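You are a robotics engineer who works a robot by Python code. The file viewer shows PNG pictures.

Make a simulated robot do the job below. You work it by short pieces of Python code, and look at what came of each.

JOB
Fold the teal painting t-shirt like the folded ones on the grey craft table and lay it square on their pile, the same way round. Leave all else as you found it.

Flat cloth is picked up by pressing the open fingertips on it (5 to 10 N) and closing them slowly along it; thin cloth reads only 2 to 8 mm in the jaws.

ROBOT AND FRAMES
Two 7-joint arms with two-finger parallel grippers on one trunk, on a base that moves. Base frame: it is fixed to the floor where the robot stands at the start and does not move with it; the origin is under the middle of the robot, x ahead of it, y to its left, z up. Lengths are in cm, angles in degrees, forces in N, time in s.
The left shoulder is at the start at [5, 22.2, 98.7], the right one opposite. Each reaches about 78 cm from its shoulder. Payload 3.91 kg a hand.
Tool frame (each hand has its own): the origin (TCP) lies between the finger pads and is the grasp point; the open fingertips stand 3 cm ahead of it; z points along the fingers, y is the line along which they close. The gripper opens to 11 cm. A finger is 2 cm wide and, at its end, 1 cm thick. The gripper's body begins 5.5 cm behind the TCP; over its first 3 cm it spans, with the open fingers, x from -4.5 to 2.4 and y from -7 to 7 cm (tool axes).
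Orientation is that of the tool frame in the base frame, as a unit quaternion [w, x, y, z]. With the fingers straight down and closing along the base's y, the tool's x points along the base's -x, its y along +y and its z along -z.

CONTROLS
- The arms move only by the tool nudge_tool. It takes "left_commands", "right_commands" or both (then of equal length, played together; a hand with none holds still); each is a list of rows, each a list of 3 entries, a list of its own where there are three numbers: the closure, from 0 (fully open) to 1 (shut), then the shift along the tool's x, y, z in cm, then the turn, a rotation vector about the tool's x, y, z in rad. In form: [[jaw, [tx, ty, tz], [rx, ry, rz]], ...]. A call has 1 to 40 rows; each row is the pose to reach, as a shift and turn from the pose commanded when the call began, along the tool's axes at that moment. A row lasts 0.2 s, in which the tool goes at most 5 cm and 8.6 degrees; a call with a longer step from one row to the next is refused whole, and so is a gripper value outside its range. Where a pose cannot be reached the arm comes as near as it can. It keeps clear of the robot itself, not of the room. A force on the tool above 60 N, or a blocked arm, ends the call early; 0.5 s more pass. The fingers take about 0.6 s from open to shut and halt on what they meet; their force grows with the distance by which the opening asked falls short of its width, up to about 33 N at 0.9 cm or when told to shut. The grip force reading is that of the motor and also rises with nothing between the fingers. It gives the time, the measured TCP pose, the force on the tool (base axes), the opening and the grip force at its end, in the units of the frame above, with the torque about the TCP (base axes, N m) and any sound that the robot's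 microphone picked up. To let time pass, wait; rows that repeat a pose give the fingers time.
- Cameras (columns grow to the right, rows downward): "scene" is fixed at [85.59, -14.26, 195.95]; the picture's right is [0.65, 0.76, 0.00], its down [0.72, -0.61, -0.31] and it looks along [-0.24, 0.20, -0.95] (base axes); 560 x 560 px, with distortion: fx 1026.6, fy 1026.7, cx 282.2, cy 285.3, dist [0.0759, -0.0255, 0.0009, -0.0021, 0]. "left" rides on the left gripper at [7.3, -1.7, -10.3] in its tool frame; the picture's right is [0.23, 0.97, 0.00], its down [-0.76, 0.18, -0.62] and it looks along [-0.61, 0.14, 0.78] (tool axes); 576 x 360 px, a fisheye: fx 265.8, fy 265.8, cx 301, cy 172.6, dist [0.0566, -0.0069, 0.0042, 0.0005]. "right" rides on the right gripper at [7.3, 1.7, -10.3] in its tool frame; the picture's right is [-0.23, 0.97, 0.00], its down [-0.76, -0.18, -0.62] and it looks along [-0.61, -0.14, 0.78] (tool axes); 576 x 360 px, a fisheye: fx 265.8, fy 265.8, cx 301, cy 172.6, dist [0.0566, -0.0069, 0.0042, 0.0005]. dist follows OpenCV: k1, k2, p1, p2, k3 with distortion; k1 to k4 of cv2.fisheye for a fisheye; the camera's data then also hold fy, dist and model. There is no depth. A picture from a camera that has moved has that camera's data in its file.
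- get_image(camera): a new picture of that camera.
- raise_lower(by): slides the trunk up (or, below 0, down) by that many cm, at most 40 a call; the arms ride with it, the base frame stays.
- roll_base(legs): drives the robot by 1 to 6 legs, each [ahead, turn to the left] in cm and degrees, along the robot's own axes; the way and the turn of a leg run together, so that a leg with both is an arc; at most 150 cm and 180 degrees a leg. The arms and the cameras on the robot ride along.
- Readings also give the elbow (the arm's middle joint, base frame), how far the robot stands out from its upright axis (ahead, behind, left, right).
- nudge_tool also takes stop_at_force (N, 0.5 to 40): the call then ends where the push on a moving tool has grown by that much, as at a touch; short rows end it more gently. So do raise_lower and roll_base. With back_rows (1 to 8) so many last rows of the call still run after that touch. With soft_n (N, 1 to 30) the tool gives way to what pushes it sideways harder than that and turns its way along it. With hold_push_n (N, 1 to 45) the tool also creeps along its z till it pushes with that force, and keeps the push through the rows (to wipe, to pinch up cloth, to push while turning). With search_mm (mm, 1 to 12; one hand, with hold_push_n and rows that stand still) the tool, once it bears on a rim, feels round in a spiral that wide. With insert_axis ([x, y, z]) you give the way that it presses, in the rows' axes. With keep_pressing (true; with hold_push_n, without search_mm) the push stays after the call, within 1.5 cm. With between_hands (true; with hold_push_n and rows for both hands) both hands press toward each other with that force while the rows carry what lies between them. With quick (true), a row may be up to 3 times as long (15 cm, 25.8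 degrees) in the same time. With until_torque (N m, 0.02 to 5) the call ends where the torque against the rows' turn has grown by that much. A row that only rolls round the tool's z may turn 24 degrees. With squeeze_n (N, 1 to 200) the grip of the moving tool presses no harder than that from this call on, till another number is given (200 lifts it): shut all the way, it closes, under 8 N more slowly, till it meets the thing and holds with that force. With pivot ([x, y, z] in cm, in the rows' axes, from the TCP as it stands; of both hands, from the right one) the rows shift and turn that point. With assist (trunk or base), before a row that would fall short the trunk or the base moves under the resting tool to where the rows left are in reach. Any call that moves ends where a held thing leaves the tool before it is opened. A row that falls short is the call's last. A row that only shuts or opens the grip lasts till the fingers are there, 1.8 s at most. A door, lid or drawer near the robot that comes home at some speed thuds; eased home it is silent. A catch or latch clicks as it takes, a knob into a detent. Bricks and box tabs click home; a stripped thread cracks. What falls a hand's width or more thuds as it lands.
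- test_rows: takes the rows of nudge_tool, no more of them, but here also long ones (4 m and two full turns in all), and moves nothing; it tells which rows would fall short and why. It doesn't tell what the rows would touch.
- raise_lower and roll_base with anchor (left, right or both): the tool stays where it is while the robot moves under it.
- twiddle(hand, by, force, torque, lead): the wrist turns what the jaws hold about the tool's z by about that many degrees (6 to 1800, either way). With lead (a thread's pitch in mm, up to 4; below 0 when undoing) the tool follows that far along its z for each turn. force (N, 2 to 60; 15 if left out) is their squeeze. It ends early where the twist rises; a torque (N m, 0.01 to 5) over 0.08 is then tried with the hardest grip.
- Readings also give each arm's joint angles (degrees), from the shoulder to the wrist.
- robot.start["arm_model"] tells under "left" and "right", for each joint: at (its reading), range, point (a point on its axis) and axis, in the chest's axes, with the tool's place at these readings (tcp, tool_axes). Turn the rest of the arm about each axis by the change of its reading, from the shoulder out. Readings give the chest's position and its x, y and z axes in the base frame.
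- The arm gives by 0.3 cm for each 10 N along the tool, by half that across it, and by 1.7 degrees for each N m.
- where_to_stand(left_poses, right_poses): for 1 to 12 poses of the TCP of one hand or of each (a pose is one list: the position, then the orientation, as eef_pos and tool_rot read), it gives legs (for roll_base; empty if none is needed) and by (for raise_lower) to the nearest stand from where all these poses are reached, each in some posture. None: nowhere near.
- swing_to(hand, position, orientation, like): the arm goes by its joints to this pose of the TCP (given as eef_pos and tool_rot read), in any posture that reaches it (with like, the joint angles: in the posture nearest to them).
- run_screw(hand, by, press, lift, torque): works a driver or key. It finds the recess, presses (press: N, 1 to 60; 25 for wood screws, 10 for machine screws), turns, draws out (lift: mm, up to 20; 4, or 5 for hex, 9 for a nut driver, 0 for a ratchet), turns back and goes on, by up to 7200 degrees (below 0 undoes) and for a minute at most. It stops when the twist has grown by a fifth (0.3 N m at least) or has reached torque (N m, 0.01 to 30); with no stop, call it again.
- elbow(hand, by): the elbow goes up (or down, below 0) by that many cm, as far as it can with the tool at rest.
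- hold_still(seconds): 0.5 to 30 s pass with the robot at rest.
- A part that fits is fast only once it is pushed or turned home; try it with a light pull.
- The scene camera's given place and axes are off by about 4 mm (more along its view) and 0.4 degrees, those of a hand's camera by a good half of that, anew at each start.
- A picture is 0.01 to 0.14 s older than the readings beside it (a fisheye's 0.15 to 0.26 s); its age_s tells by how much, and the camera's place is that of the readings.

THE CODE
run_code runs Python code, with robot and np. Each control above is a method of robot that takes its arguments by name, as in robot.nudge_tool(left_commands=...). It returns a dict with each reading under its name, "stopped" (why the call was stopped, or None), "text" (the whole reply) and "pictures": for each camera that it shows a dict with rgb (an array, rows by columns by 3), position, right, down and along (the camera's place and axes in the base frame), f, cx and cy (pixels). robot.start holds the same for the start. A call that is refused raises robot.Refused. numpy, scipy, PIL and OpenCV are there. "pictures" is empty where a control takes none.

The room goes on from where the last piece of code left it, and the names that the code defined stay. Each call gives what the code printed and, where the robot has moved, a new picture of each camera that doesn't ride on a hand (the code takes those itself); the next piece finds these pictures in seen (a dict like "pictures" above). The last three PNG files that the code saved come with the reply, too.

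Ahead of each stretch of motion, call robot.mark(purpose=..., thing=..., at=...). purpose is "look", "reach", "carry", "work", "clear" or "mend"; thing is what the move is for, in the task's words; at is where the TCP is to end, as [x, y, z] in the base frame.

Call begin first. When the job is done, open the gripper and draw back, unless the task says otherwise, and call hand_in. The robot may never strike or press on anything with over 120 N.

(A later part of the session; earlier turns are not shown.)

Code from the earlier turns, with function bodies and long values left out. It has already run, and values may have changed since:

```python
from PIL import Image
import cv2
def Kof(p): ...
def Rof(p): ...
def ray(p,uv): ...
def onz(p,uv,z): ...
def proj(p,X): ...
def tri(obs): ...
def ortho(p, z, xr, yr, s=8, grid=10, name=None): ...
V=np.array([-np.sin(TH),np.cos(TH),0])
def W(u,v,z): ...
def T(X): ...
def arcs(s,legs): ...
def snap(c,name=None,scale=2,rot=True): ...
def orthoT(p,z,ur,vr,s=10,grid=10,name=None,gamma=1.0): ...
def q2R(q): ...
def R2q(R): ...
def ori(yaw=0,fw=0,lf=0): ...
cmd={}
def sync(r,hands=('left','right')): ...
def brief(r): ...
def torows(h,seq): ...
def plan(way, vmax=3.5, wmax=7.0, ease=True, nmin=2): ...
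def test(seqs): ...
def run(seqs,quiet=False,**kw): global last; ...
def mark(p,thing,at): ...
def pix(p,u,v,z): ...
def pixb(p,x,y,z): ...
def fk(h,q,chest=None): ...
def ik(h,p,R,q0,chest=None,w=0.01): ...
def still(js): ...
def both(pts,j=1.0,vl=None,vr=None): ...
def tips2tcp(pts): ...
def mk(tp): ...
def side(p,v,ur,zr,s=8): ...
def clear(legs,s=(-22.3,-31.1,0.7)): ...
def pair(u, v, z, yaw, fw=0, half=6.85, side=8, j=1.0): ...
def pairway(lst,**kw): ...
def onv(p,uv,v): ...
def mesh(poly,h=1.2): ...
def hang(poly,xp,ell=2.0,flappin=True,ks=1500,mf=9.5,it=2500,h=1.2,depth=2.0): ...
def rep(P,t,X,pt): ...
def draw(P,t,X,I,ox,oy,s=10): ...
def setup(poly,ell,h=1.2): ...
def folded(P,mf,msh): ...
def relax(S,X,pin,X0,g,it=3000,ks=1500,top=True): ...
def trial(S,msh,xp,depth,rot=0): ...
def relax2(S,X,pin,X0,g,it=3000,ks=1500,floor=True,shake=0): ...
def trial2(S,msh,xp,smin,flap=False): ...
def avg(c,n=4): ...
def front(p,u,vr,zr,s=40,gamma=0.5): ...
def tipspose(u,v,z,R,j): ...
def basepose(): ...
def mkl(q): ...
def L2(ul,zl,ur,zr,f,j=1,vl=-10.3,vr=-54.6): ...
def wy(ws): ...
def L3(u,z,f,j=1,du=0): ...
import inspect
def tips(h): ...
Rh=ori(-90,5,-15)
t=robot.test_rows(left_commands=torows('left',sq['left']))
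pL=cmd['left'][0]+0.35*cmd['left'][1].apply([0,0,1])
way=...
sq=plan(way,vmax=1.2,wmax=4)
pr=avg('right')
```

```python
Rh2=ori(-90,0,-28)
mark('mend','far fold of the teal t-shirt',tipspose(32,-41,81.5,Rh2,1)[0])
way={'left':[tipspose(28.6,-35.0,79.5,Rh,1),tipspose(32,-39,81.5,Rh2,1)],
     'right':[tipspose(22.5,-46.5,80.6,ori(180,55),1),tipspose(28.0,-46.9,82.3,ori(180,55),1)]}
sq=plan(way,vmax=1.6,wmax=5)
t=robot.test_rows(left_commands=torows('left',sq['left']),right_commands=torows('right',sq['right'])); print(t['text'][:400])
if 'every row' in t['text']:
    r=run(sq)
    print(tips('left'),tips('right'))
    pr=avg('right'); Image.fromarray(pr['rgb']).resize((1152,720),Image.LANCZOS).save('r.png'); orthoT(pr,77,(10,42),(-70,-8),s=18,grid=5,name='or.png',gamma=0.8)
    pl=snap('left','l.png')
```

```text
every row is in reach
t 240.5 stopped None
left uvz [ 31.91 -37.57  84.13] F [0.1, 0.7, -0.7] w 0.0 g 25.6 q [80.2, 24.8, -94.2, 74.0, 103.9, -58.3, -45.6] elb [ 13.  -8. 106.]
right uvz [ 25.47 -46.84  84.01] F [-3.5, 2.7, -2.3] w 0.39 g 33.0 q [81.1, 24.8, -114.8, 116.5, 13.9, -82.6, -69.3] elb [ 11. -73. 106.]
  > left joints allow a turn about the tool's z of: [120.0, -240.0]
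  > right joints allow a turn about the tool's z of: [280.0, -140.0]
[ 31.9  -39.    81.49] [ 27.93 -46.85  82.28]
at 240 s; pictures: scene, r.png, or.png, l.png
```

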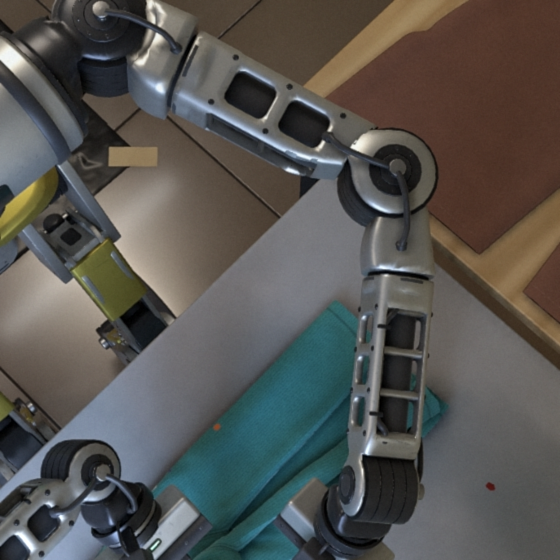

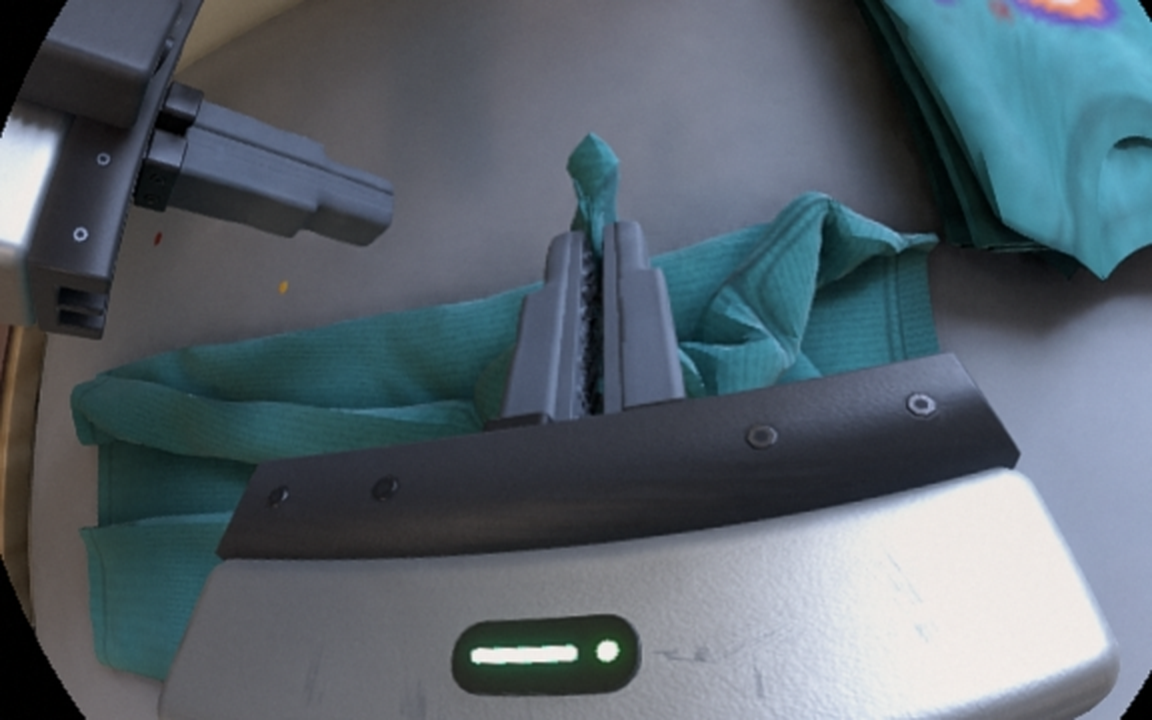

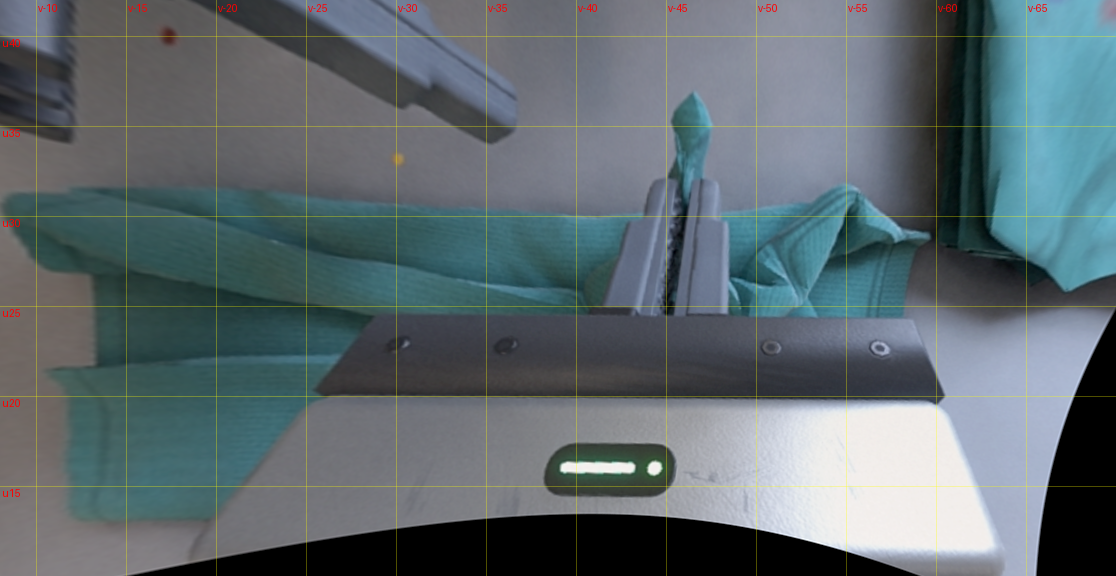

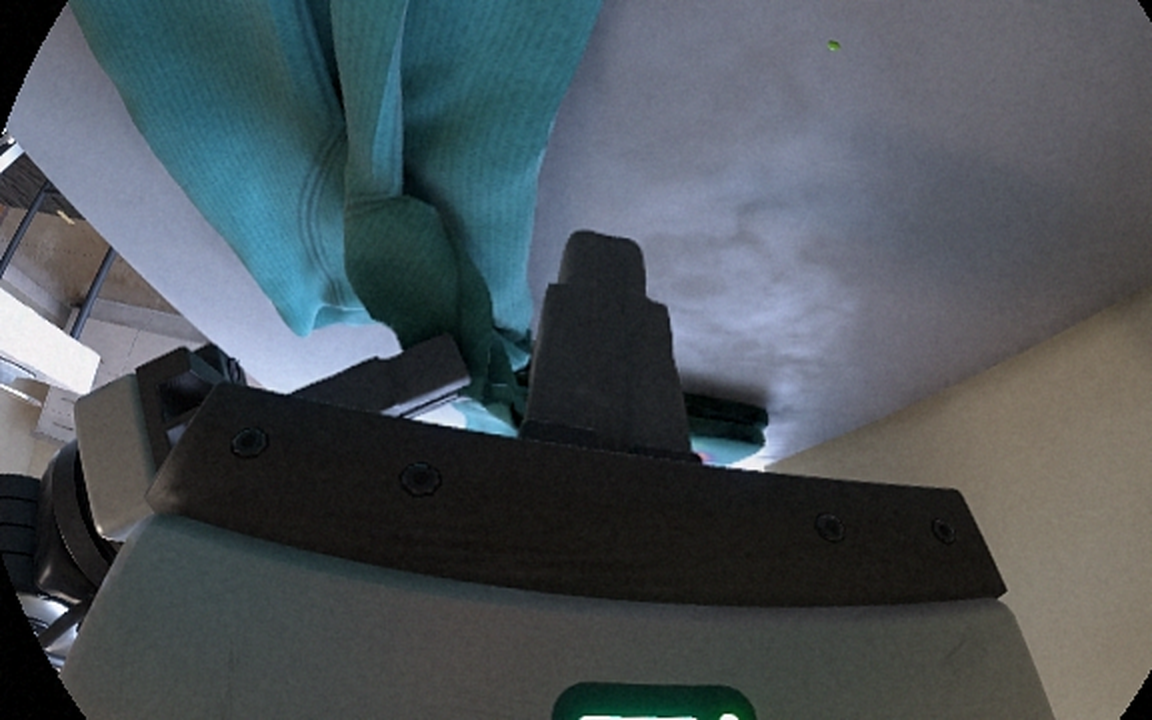

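```python
mark('mend','far sleeve of the teal t-shirt (widen the fold)',tipspose(41.5,-46.3,84,ori(180,36),1)[0])
way={'left':[tipspose(32.5,-35,87,Rh2,1),tipspose(33,-32,90,Rh2,1),tipspose(33,-32,90,Rh2,1)],
     'right':[tipspose(32,-46.8,87,ori(180,48),1),tipspose(38.5,-46.5,87.6,ori(180,40),1),tipspose(41.8,-46.2,84,ori(180,36),1)]}
sq=plan(way,vmax=2.2,wmax=5)
t=robot.test_rows(left_commands=torows('left',sq['left']),right_commands=torows('right',sq['right'])); print(t['text'][:400])
if 'every row' in t['text']:
    r=run(sq)
    print(tips('left'),tips('right'))
    pr=avg('right'); Image.fromarray(pr['rgb']).resize((1152,720),Image.LANCZOS).save('r.png')
    pl=avg('left'); Image.fromarray((255*(pl['rgb']/255.)**0.7).astype(np.uint8)).resize((1152,720),Image.LANCZOS).save('l.png')
    ps=avg('scene'); orthoT(ps,76.6,(0,40),(-50,-4),s=20,grid=5,name='o.png')
```

```text
every row is in reach
t 243.1 stopped None
left uvz [ 32.96 -30.52  92.56] F [1.3, 2.4, -1.5] w 0.0 g 25.7 q [88.3, 35.1, -90.8, 78.1, 110.1, -68.5, -49.6] elb [ 11.  -3. 110.]
right uvz [ 40.03 -46.21  86.34] F [-2.6, 2.2, -0.6] w 0.39 g 33.4 q [87.1, 15.7, -104.2, 75.9, 55.4, -59.6, -107.1] elb [ 13. -69. 109.]
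  > left joints allow a turn about the tool's z of: [120.0, -240.0]
  > right joints allow a turn about the tool's z of: [340.0, -70.0]
[ 32.96 -31.95  89.92] [ 41.79 -46.22  83.91]
at 243 s; pictures: scene, r.png, l.png, o.png
```

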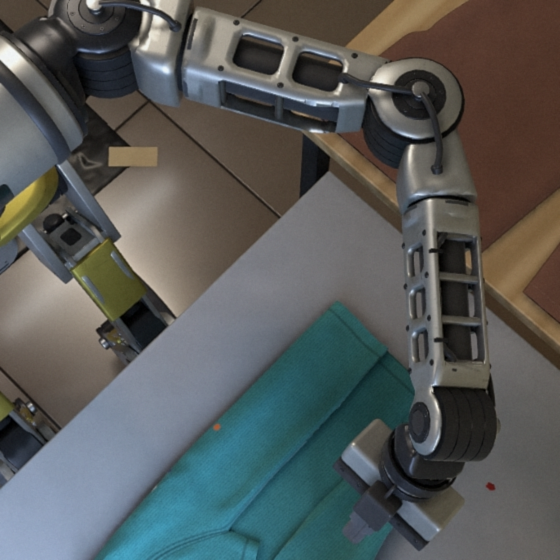

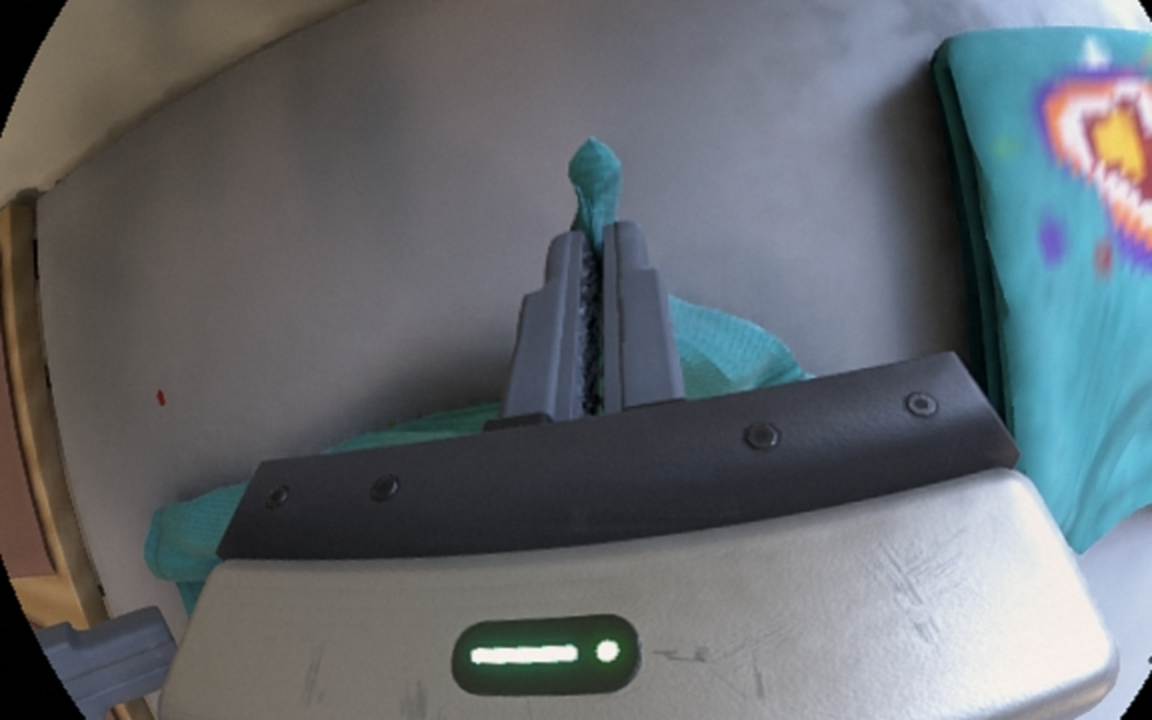

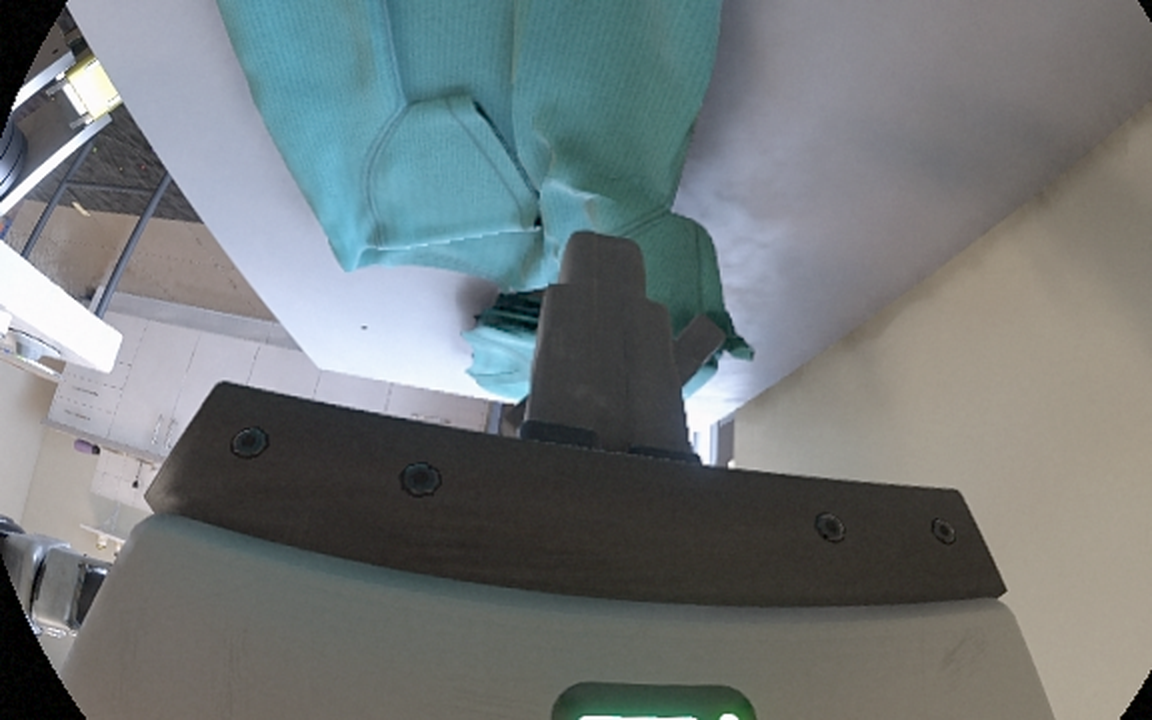

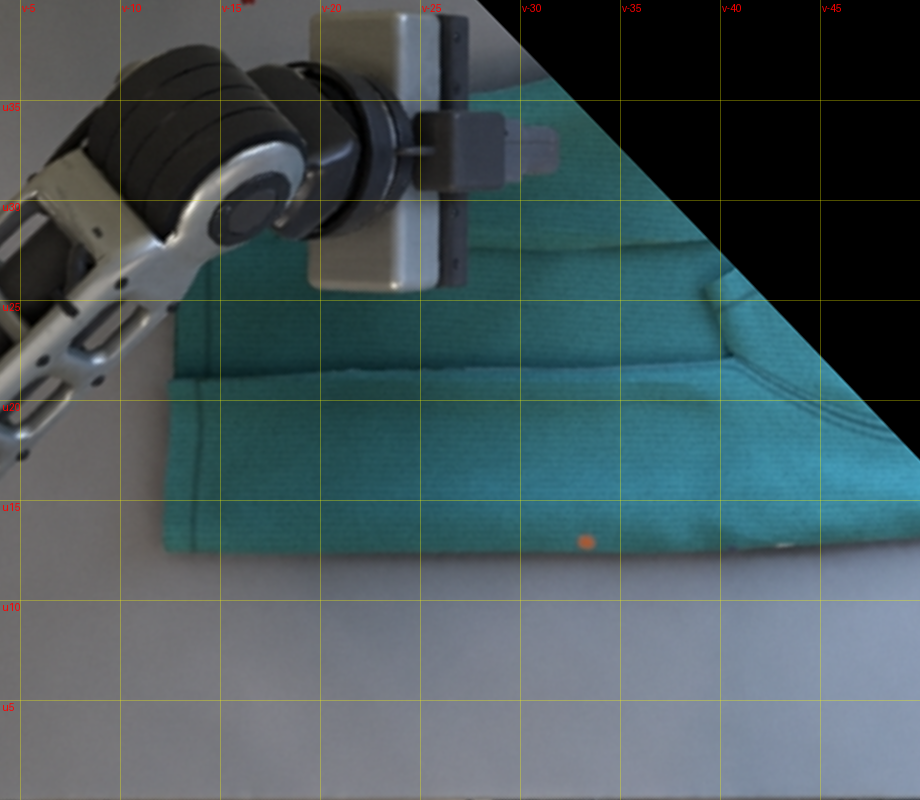

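```python
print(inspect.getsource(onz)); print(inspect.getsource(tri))
def ray(p,px):
    a=onz(p,px,70.0); a=np.array(a).reshape(3); o=np.array(p['position']); d=a-o; return o,d/np.linalg.norm(d)
def onv(p,px,v):
    o,d=ray(p,px); s=(v-T(o)[1])/(d@V); return T(o+s*d).round(1)
for nm,px,vs in [('armpit',(335,105),(-40,-41,-42)),('underarm corner',(355,117),(-40,-42)),('near armpit',(203,52),(-40,)),('ridge',(271,98),(-47,-49))]:
    print(nm,[onv(pl,px,v) for v in vs])
I=Image.fromarray((255*(pl['rgb']/255.)**0.9).astype(np.uint8)).crop((150,0,420,200)).resize((1350,1000),Image.LANCZOS); I.save('l.png')
```

```text
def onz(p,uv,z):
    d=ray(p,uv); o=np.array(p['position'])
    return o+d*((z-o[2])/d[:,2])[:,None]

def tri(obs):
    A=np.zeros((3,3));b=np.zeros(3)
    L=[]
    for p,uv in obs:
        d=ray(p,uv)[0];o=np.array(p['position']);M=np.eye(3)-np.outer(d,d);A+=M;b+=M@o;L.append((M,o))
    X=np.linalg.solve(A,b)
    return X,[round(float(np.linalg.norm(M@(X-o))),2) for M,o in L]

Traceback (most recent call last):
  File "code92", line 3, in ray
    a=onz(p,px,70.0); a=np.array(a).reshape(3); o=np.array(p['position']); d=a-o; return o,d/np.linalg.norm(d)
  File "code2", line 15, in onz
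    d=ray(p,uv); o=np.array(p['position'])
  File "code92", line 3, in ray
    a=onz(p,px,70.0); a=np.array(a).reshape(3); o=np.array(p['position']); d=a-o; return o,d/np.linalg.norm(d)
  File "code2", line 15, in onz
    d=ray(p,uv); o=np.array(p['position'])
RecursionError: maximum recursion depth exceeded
at 243 s; pictures: none, as the robot has not moved
```

```python
print({k:v for k,v in pl.items() if k!='rgb'}); print({k:v for k,v in ps.items() if k!='rgb'})
def ray(p,uv):
    uv=np.array(uv,float).reshape(-1,1,2)
    K=np.array([[p['f'],0,p['cx']],[0,p.get('fy',p['f']),p['cy']],[0,0,1.]]); D=np.array(p['dist'],float)
    n=(cv2.fisheye.undistortPoints(uv,K,D) if 'fish' in str(p.get('model')) else cv2.undistortPoints(uv,K,D)).reshape(-1,2)
    d=n[:,:1]*np.array(p['right'])+n[:,1:]*np.array(p['down'])+np.array(p['along'])
    return d/np.linalg.norm(d,axis=1)[:,None]
for p in (pl,ps):
    X=onz(p,[(100,80),(400,150)],76.5); print(proj(p,X))
def onv(p,px,v):
    o=np.array(p['position']); d=ray(p,px)[0]; s=(v-T(o)[1])/(d@V); return T(o+s*d).round(1)
for nm,px,vs in [('armpit',(335,105),(-40,-41,-42)),('underarm corner',(355,117),(-40,-42)),('near armpit',(203,52),(-40,)),('ridge',(271,98),(-47,-49))]:
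    print(nm,[onv(pl,px,v) for v in vs])
I=Image.fromarray((255*(pl['rgb']/255.)**0.9).astype(np.uint8)).crop((150,0,420,200)).resize((1350,1000),Image.LANCZOS); I.save('l.png')
```

```text
{'position': array([80.85,  9.9 , 98.28]), 'right': array([ 0.949 ,  0.2962, -0.1076]), 'down': array([ 0.2141, -0.356 ,  0.9096]), 'along': array([ 0.2312, -0.8863, -0.4013]), 'f': 265.8, 'cx': 301.0, 'cy': 172.6, 'fy': 265.8, 'dist': array([ 0.0566, -0.0069,  0.0042,  0.0005]), 'model': 'fisheye', 'age_s': 0.241}
{'position': array([ 85.59, -14.26, 195.95]), 'right': array([0.6471, 0.7624, 0.    ]), 'down': array([ 0.7246, -0.6149, -0.3113]), 'along': array([-0.2373,  0.2014, -0.9503]), 'f': 1026.6, 'cx': 282.2, 'cy': 285.3, 'fy': 1026.7, 'dist': array([ 0.0759, -0.0255,  0.0009, -0.0021,  0.    ]), 'model': 'radial', 'age_s': 0.069}
[[100.0112851   80.01141804]
 [400.00301128 149.99436649]]
[[ 99.98085646  80.00033189]
 [399.9923335  150.01785447]]
armpit [array([ 37.2, -40. ,  80.8]), array([ 37.5, -41. ,  80. ]), array([ 37.8, -42. ,  79.2])]
underarm corner [array([ 39.4, -40. ,  81.8]), array([ 40.2, -42. ,  80.2])]
near armpit [array([ 22.2, -40. ,  77. ])]
ridge [array([ 30.5, -47. ,  76.1]), array([ 30.4, -49. ,  74.5])]
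at 243 s; pictures: l.png
```

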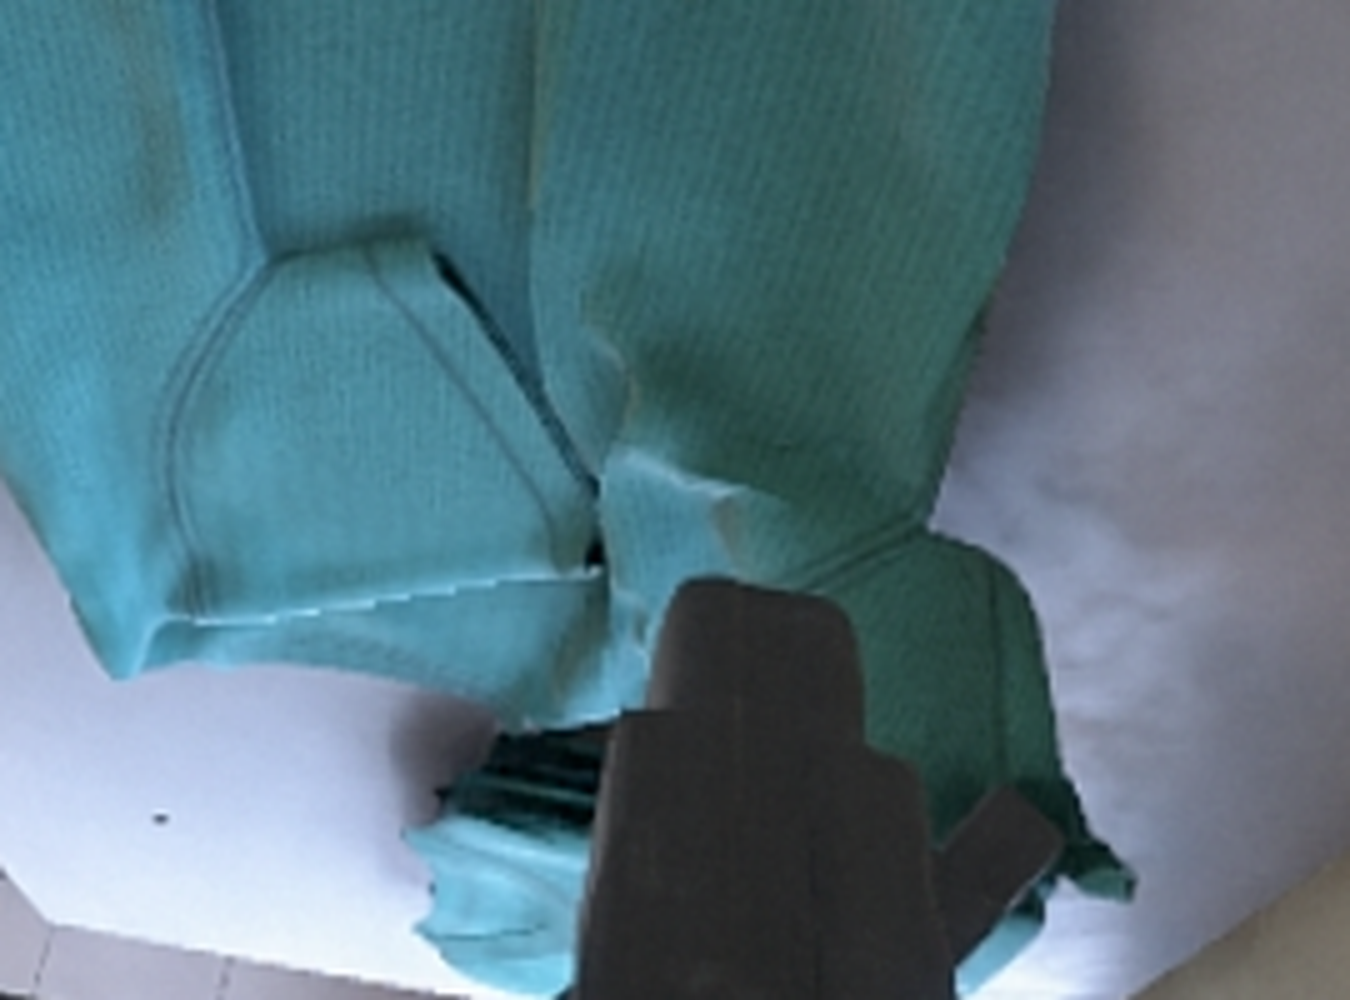

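```python
mark('work','far sleeve of the teal t-shirt (fold over)',tipspose(28.3,-46.6,83,ori(180,50),1)[0])
way={'right':[tipspose(36.5,-46.2,85.8,ori(180,40),1),tipspose(32,-46.4,85.8,ori(180,45),1),tipspose(27.8,-46.6,83.2,ori(180,50),1)]}
sq=plan(way,vmax=1.8,wmax=5)
r=run(sq)
print(tips('left'),tips('right'))
pr=avg('right'); orthoT(pr,77,(10,42),(-70,-8),s=18,grid=5,name='or.png',gamma=0.8)
pl=avg('left'); Image.fromarray((255*(pl['rgb']/255.)**0.7).astype(np.uint8)).resize((1152,720),Image.LANCZOS).save('l.png')
ps=avg('scene'); orthoT(ps,76.6,(0,40),(-50,-4),s=20,grid=5,name='o.png')
```

```text
t 245.9 stopped None
left uvz [ 32.95 -30.53  92.56] F [1.4, 2.4, -1.4] w 0.0 g 25.9 q [88.2, 35.1, -90.8, 78.1, 110.1, -68.5, -49.6] elb [ 11.  -3. 110.]
right uvz [ 25.44 -46.53  85.07] F [-0.1, -0.2, -0.1] w 0.39 g 32.7 q [84.2, 24.9, -112.7, 116.8, 22.7, -80.5, -72.2] elb [ 11. -73. 108.]
  > right joints allow a turn about the tool's z of: [280.0, -130.0]
[ 32.95 -31.95  89.92] [ 27.73 -46.53  83.13]
at 246 s; pictures: scene, or.png, l.png, o.png
```

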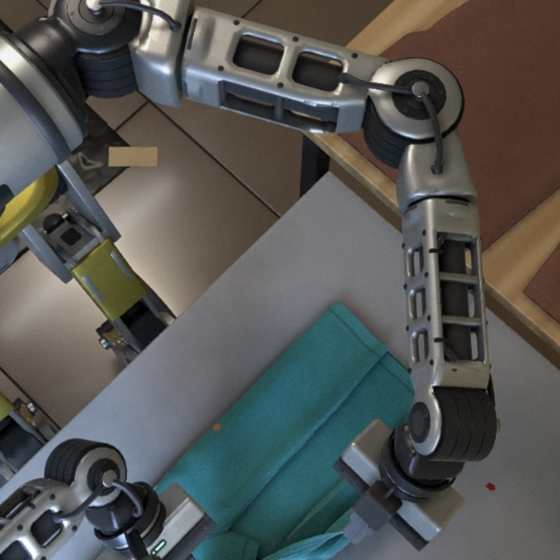

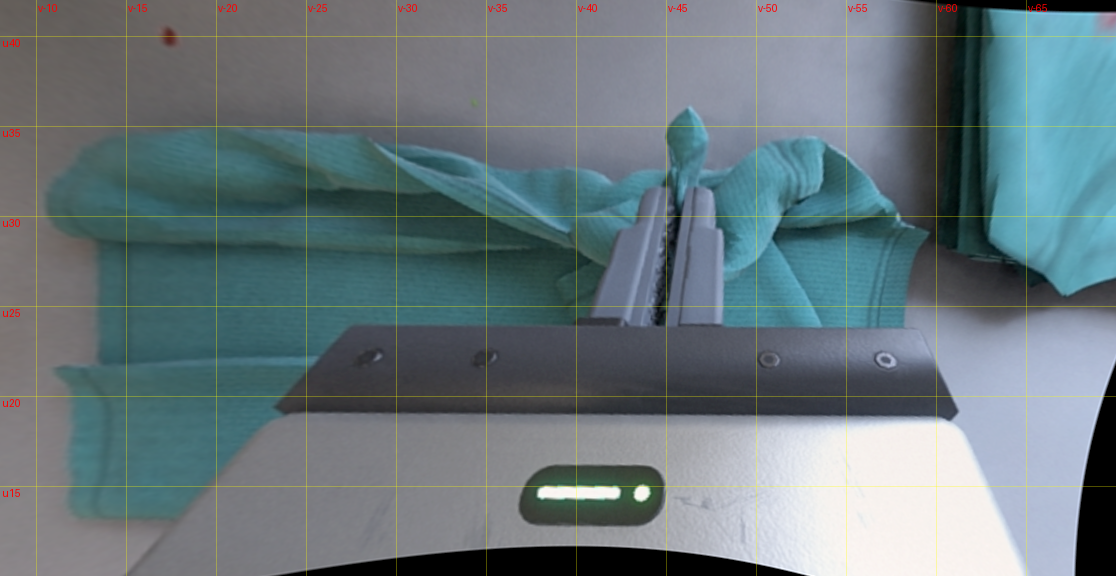

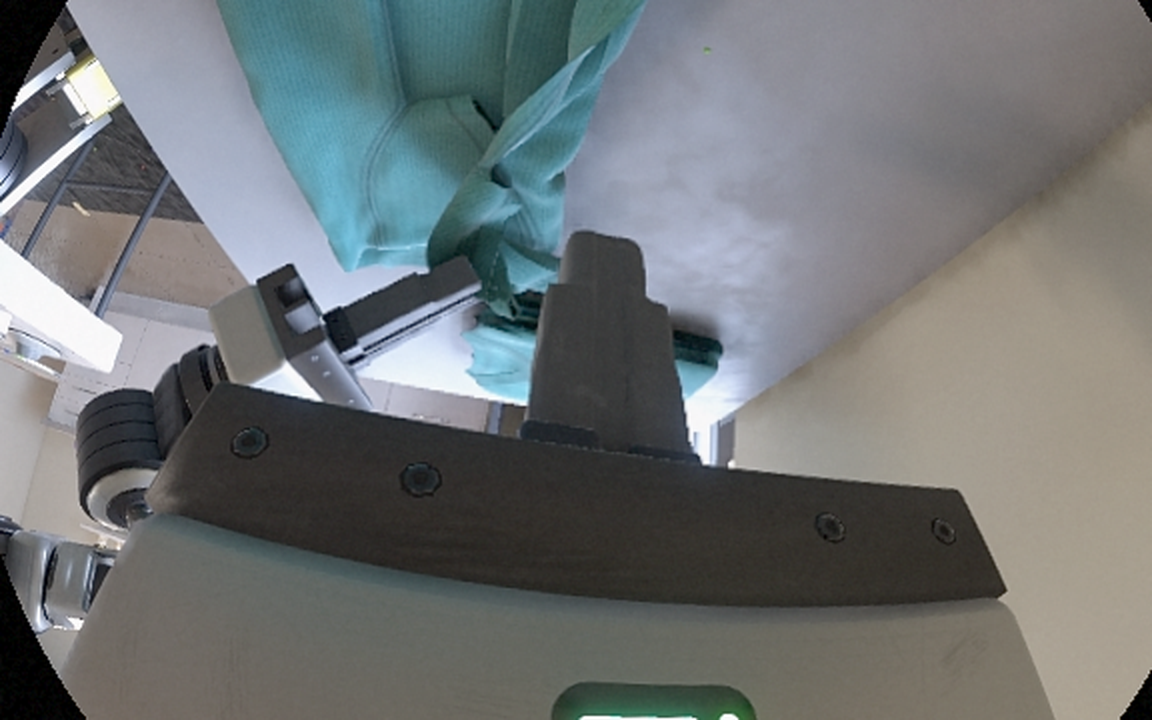

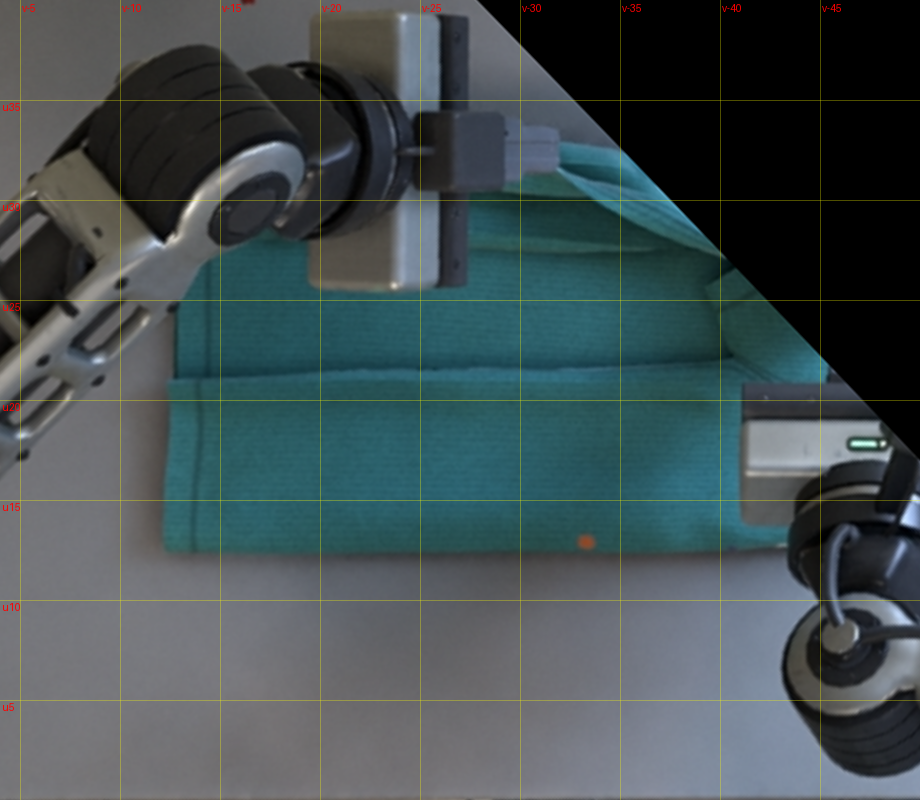

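```python
Rl=ori(-90,0,0)
mark('reach','far hem corner of the teal t-shirt',tipspose(33,-15.5,85,Rl,0.6)[0])
way={'left':[tipspose(33,-16.5,86,ori(-90,0,-8),0.6)]}
sq=plan(way,vmax=3,wmax=6)
r=run(sq)
pl=avg('left'); Image.fromarray((255*(pl['rgb']/255.)**0.7).astype(np.uint8)).resize((1152,720),Image.LANCZOS).save('l.png')
orthoT(pl,77,(8,42),(-36,-6),s=26,grid=2,name='ol.png',gamma=0.7)
ps=avg('scene'); orthoT(ps,76.6,(0,40),(-50,-4),s=20,grid=5,name='o.png')
```

```text
t 247.7 stopped None
left uvz [ 32.92 -16.02  88.84] F [1.4, 2.9, 0.9] w 4.4 g 0.1 q [91.7, 44.4, -99.7, 77.8, 100.0, -77.5, -56.3] elb [  8.   1. 112.]
right uvz [ 25.44 -46.52  85.14] F [-0.2, -0.6, 0.4] w 0.39 g 32.7 q [84.2, 24.9, -112.7, 116.8, 22.8, -80.6, -72.3] elb [ 11. -73. 108.]
  > left joints allow a turn about the tool's z of: [110.0, -230.0]
at 248 s; pictures: scene, l.png, ol.png, o.png
```

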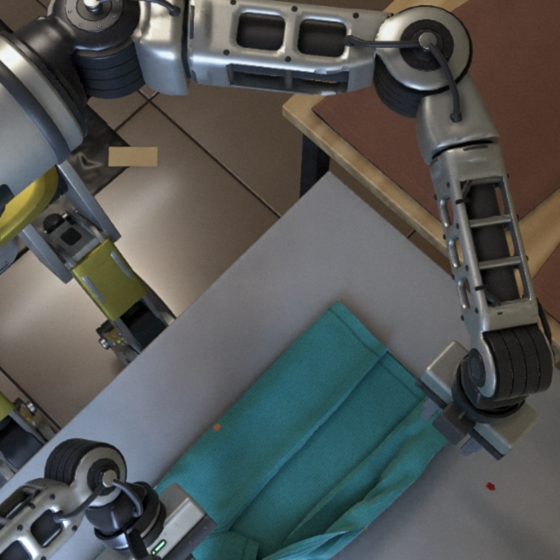

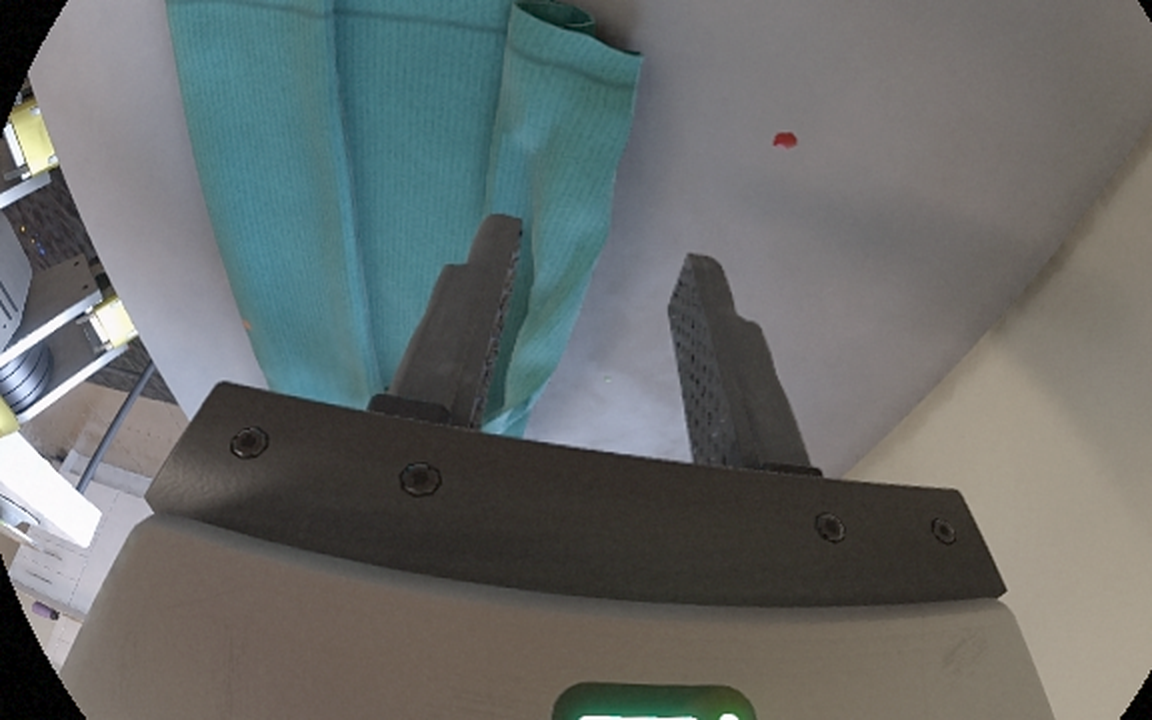

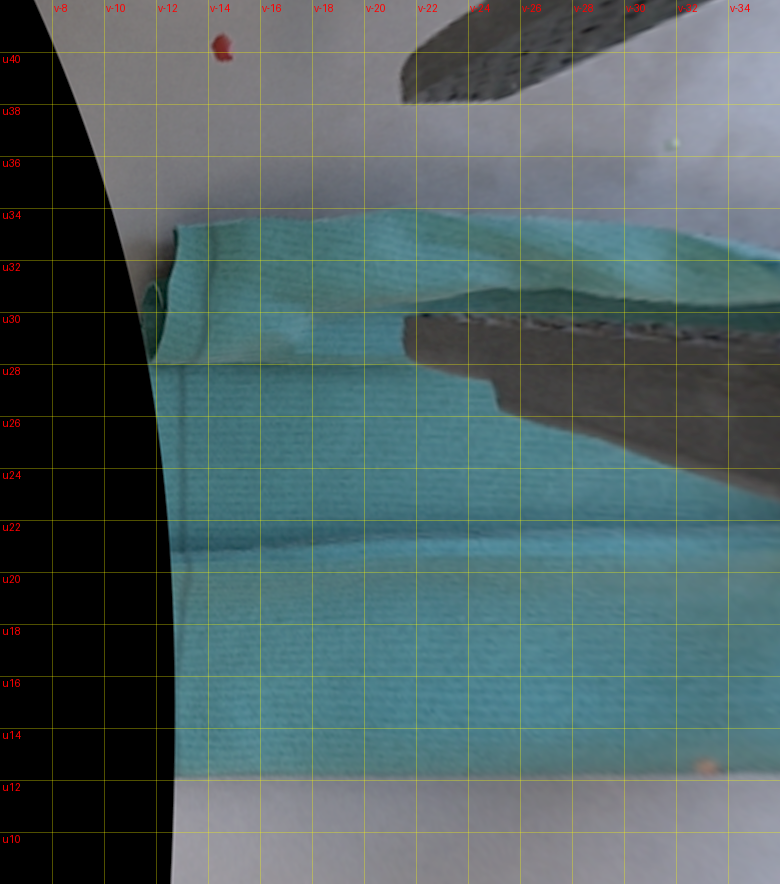

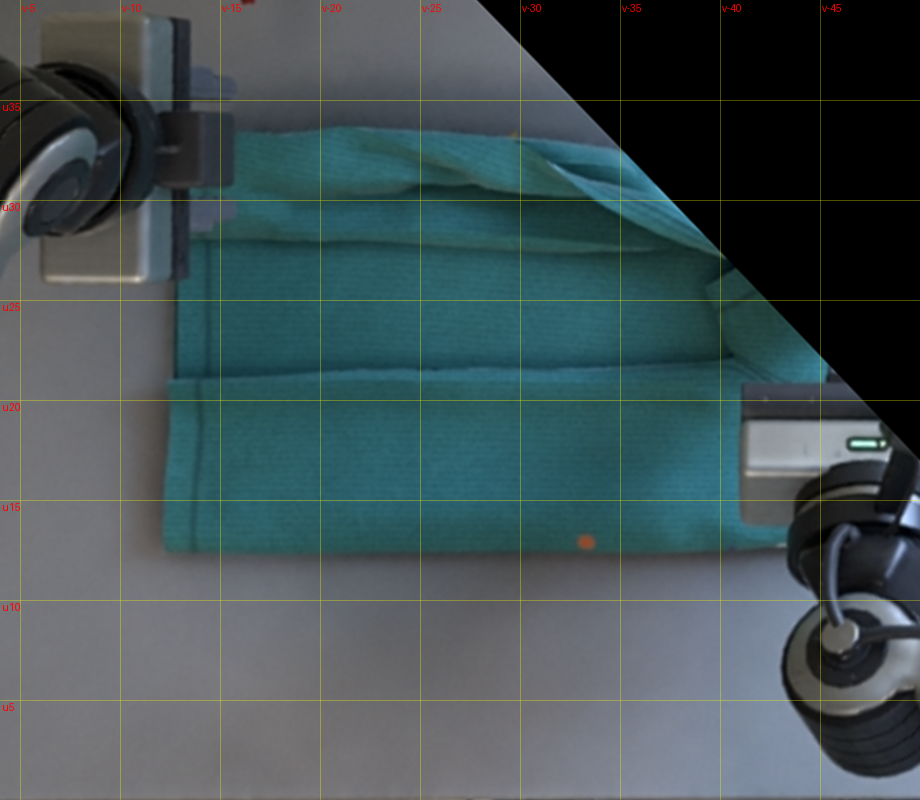

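```python
pr=avg('right',6)
a=Image.fromarray((255*(pr['rgb']/255.)**0.7).astype(np.uint8)).crop((20,110,180,250)).resize((960,840),Image.LANCZOS); a.save('r.png')
b=Image.fromarray((255*(pl['rgb']/255.)**0.6).astype(np.uint8)).crop((220,0,380,100)).resize((1280,800),Image.LANCZOS); b.save('l.png')
```

```text
at 248 s; pictures: r.png, l.png
```

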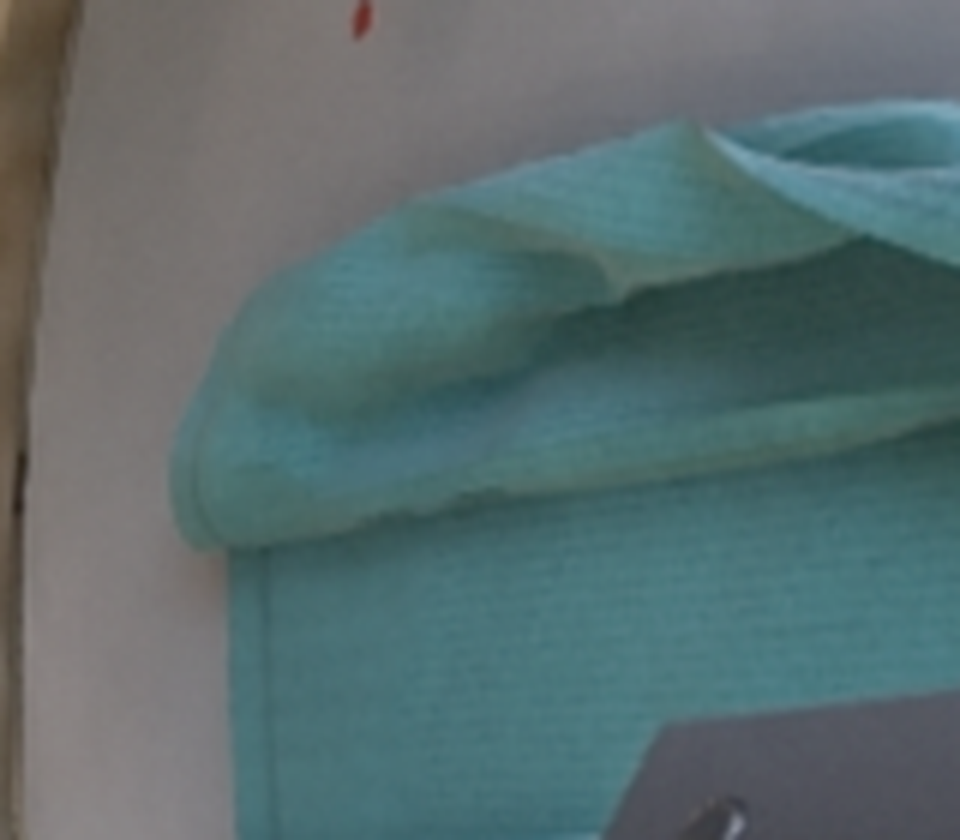

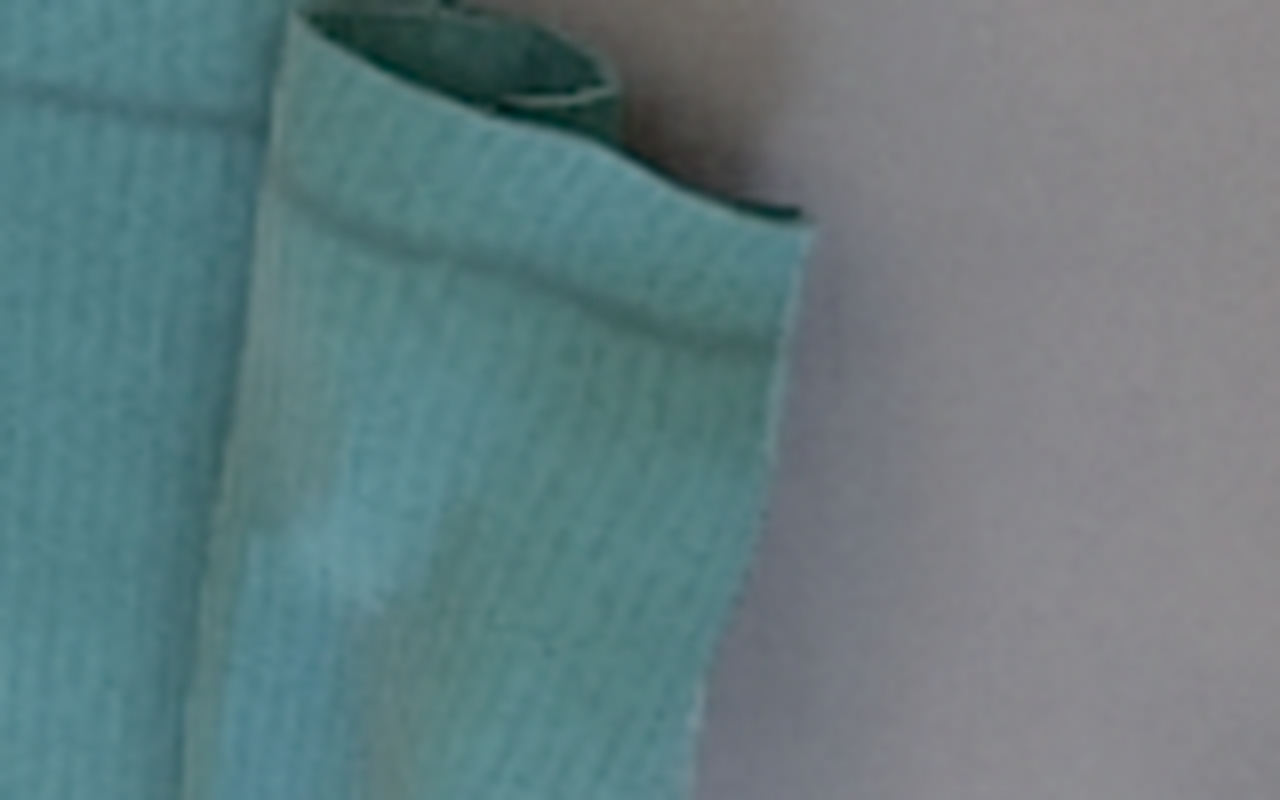

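```python
Rl=ori(-90,-8,0); JL=1-3.0/11
mark('reach','far hem corner of the teal t-shirt',tipspose(33.0,-14.8,76.4,Rl,JL)[0])
way={'left':[tipspose(33.4,-15.0,80.5,Rl,JL),tipspose(33.1,-14.8,77.3,Rl,JL)]}
sq=plan(way,vmax=2.5,wmax=6)
r=run(sq,quiet=True)
r=run({'left':[(cmd['left'][0],cmd['left'][1],JL)]*11},hold_push_n=8,keep_pressing=True)
print(tips('left'))
pl=avg('left'); Image.fromarray((255*(pl['rgb']/255.)**0.7).astype(np.uint8)).resize((1152,720),Image.LANCZOS).save('l.png')
pr=avg('right',6)
a=Image.fromarray((255*(pr['rgb']/255.)**0.7).astype(np.uint8)).crop((0,110,180,250)).resize((1080,840),Image.LANCZOS); a.save('r.png')
```

```text
t 251.7 stopped None
left uvz [ 33.37 -14.83  79.3 ] F [-1.1, 1.5, 7.9] w 2.98 g 0.0 q [81.6, 33.8, -102.3, 60.6, 96.4, -78.6, -62.1] elb [ 11.  -3. 107.]
right uvz [ 25.39 -46.53  85.15] F [0.0, -0.7, 0.3] w 0.39 g 33.2 q [84.2, 24.9, -112.7, 116.8, 22.8, -80.6, -72.3] elb [ 11. -73. 108.]
  > left joints allow a turn about the tool's z of: [110.0, -230.0]
[ 32.96 -14.85  76.33]
at 252 s; pictures: scene, l.png, r.png
```

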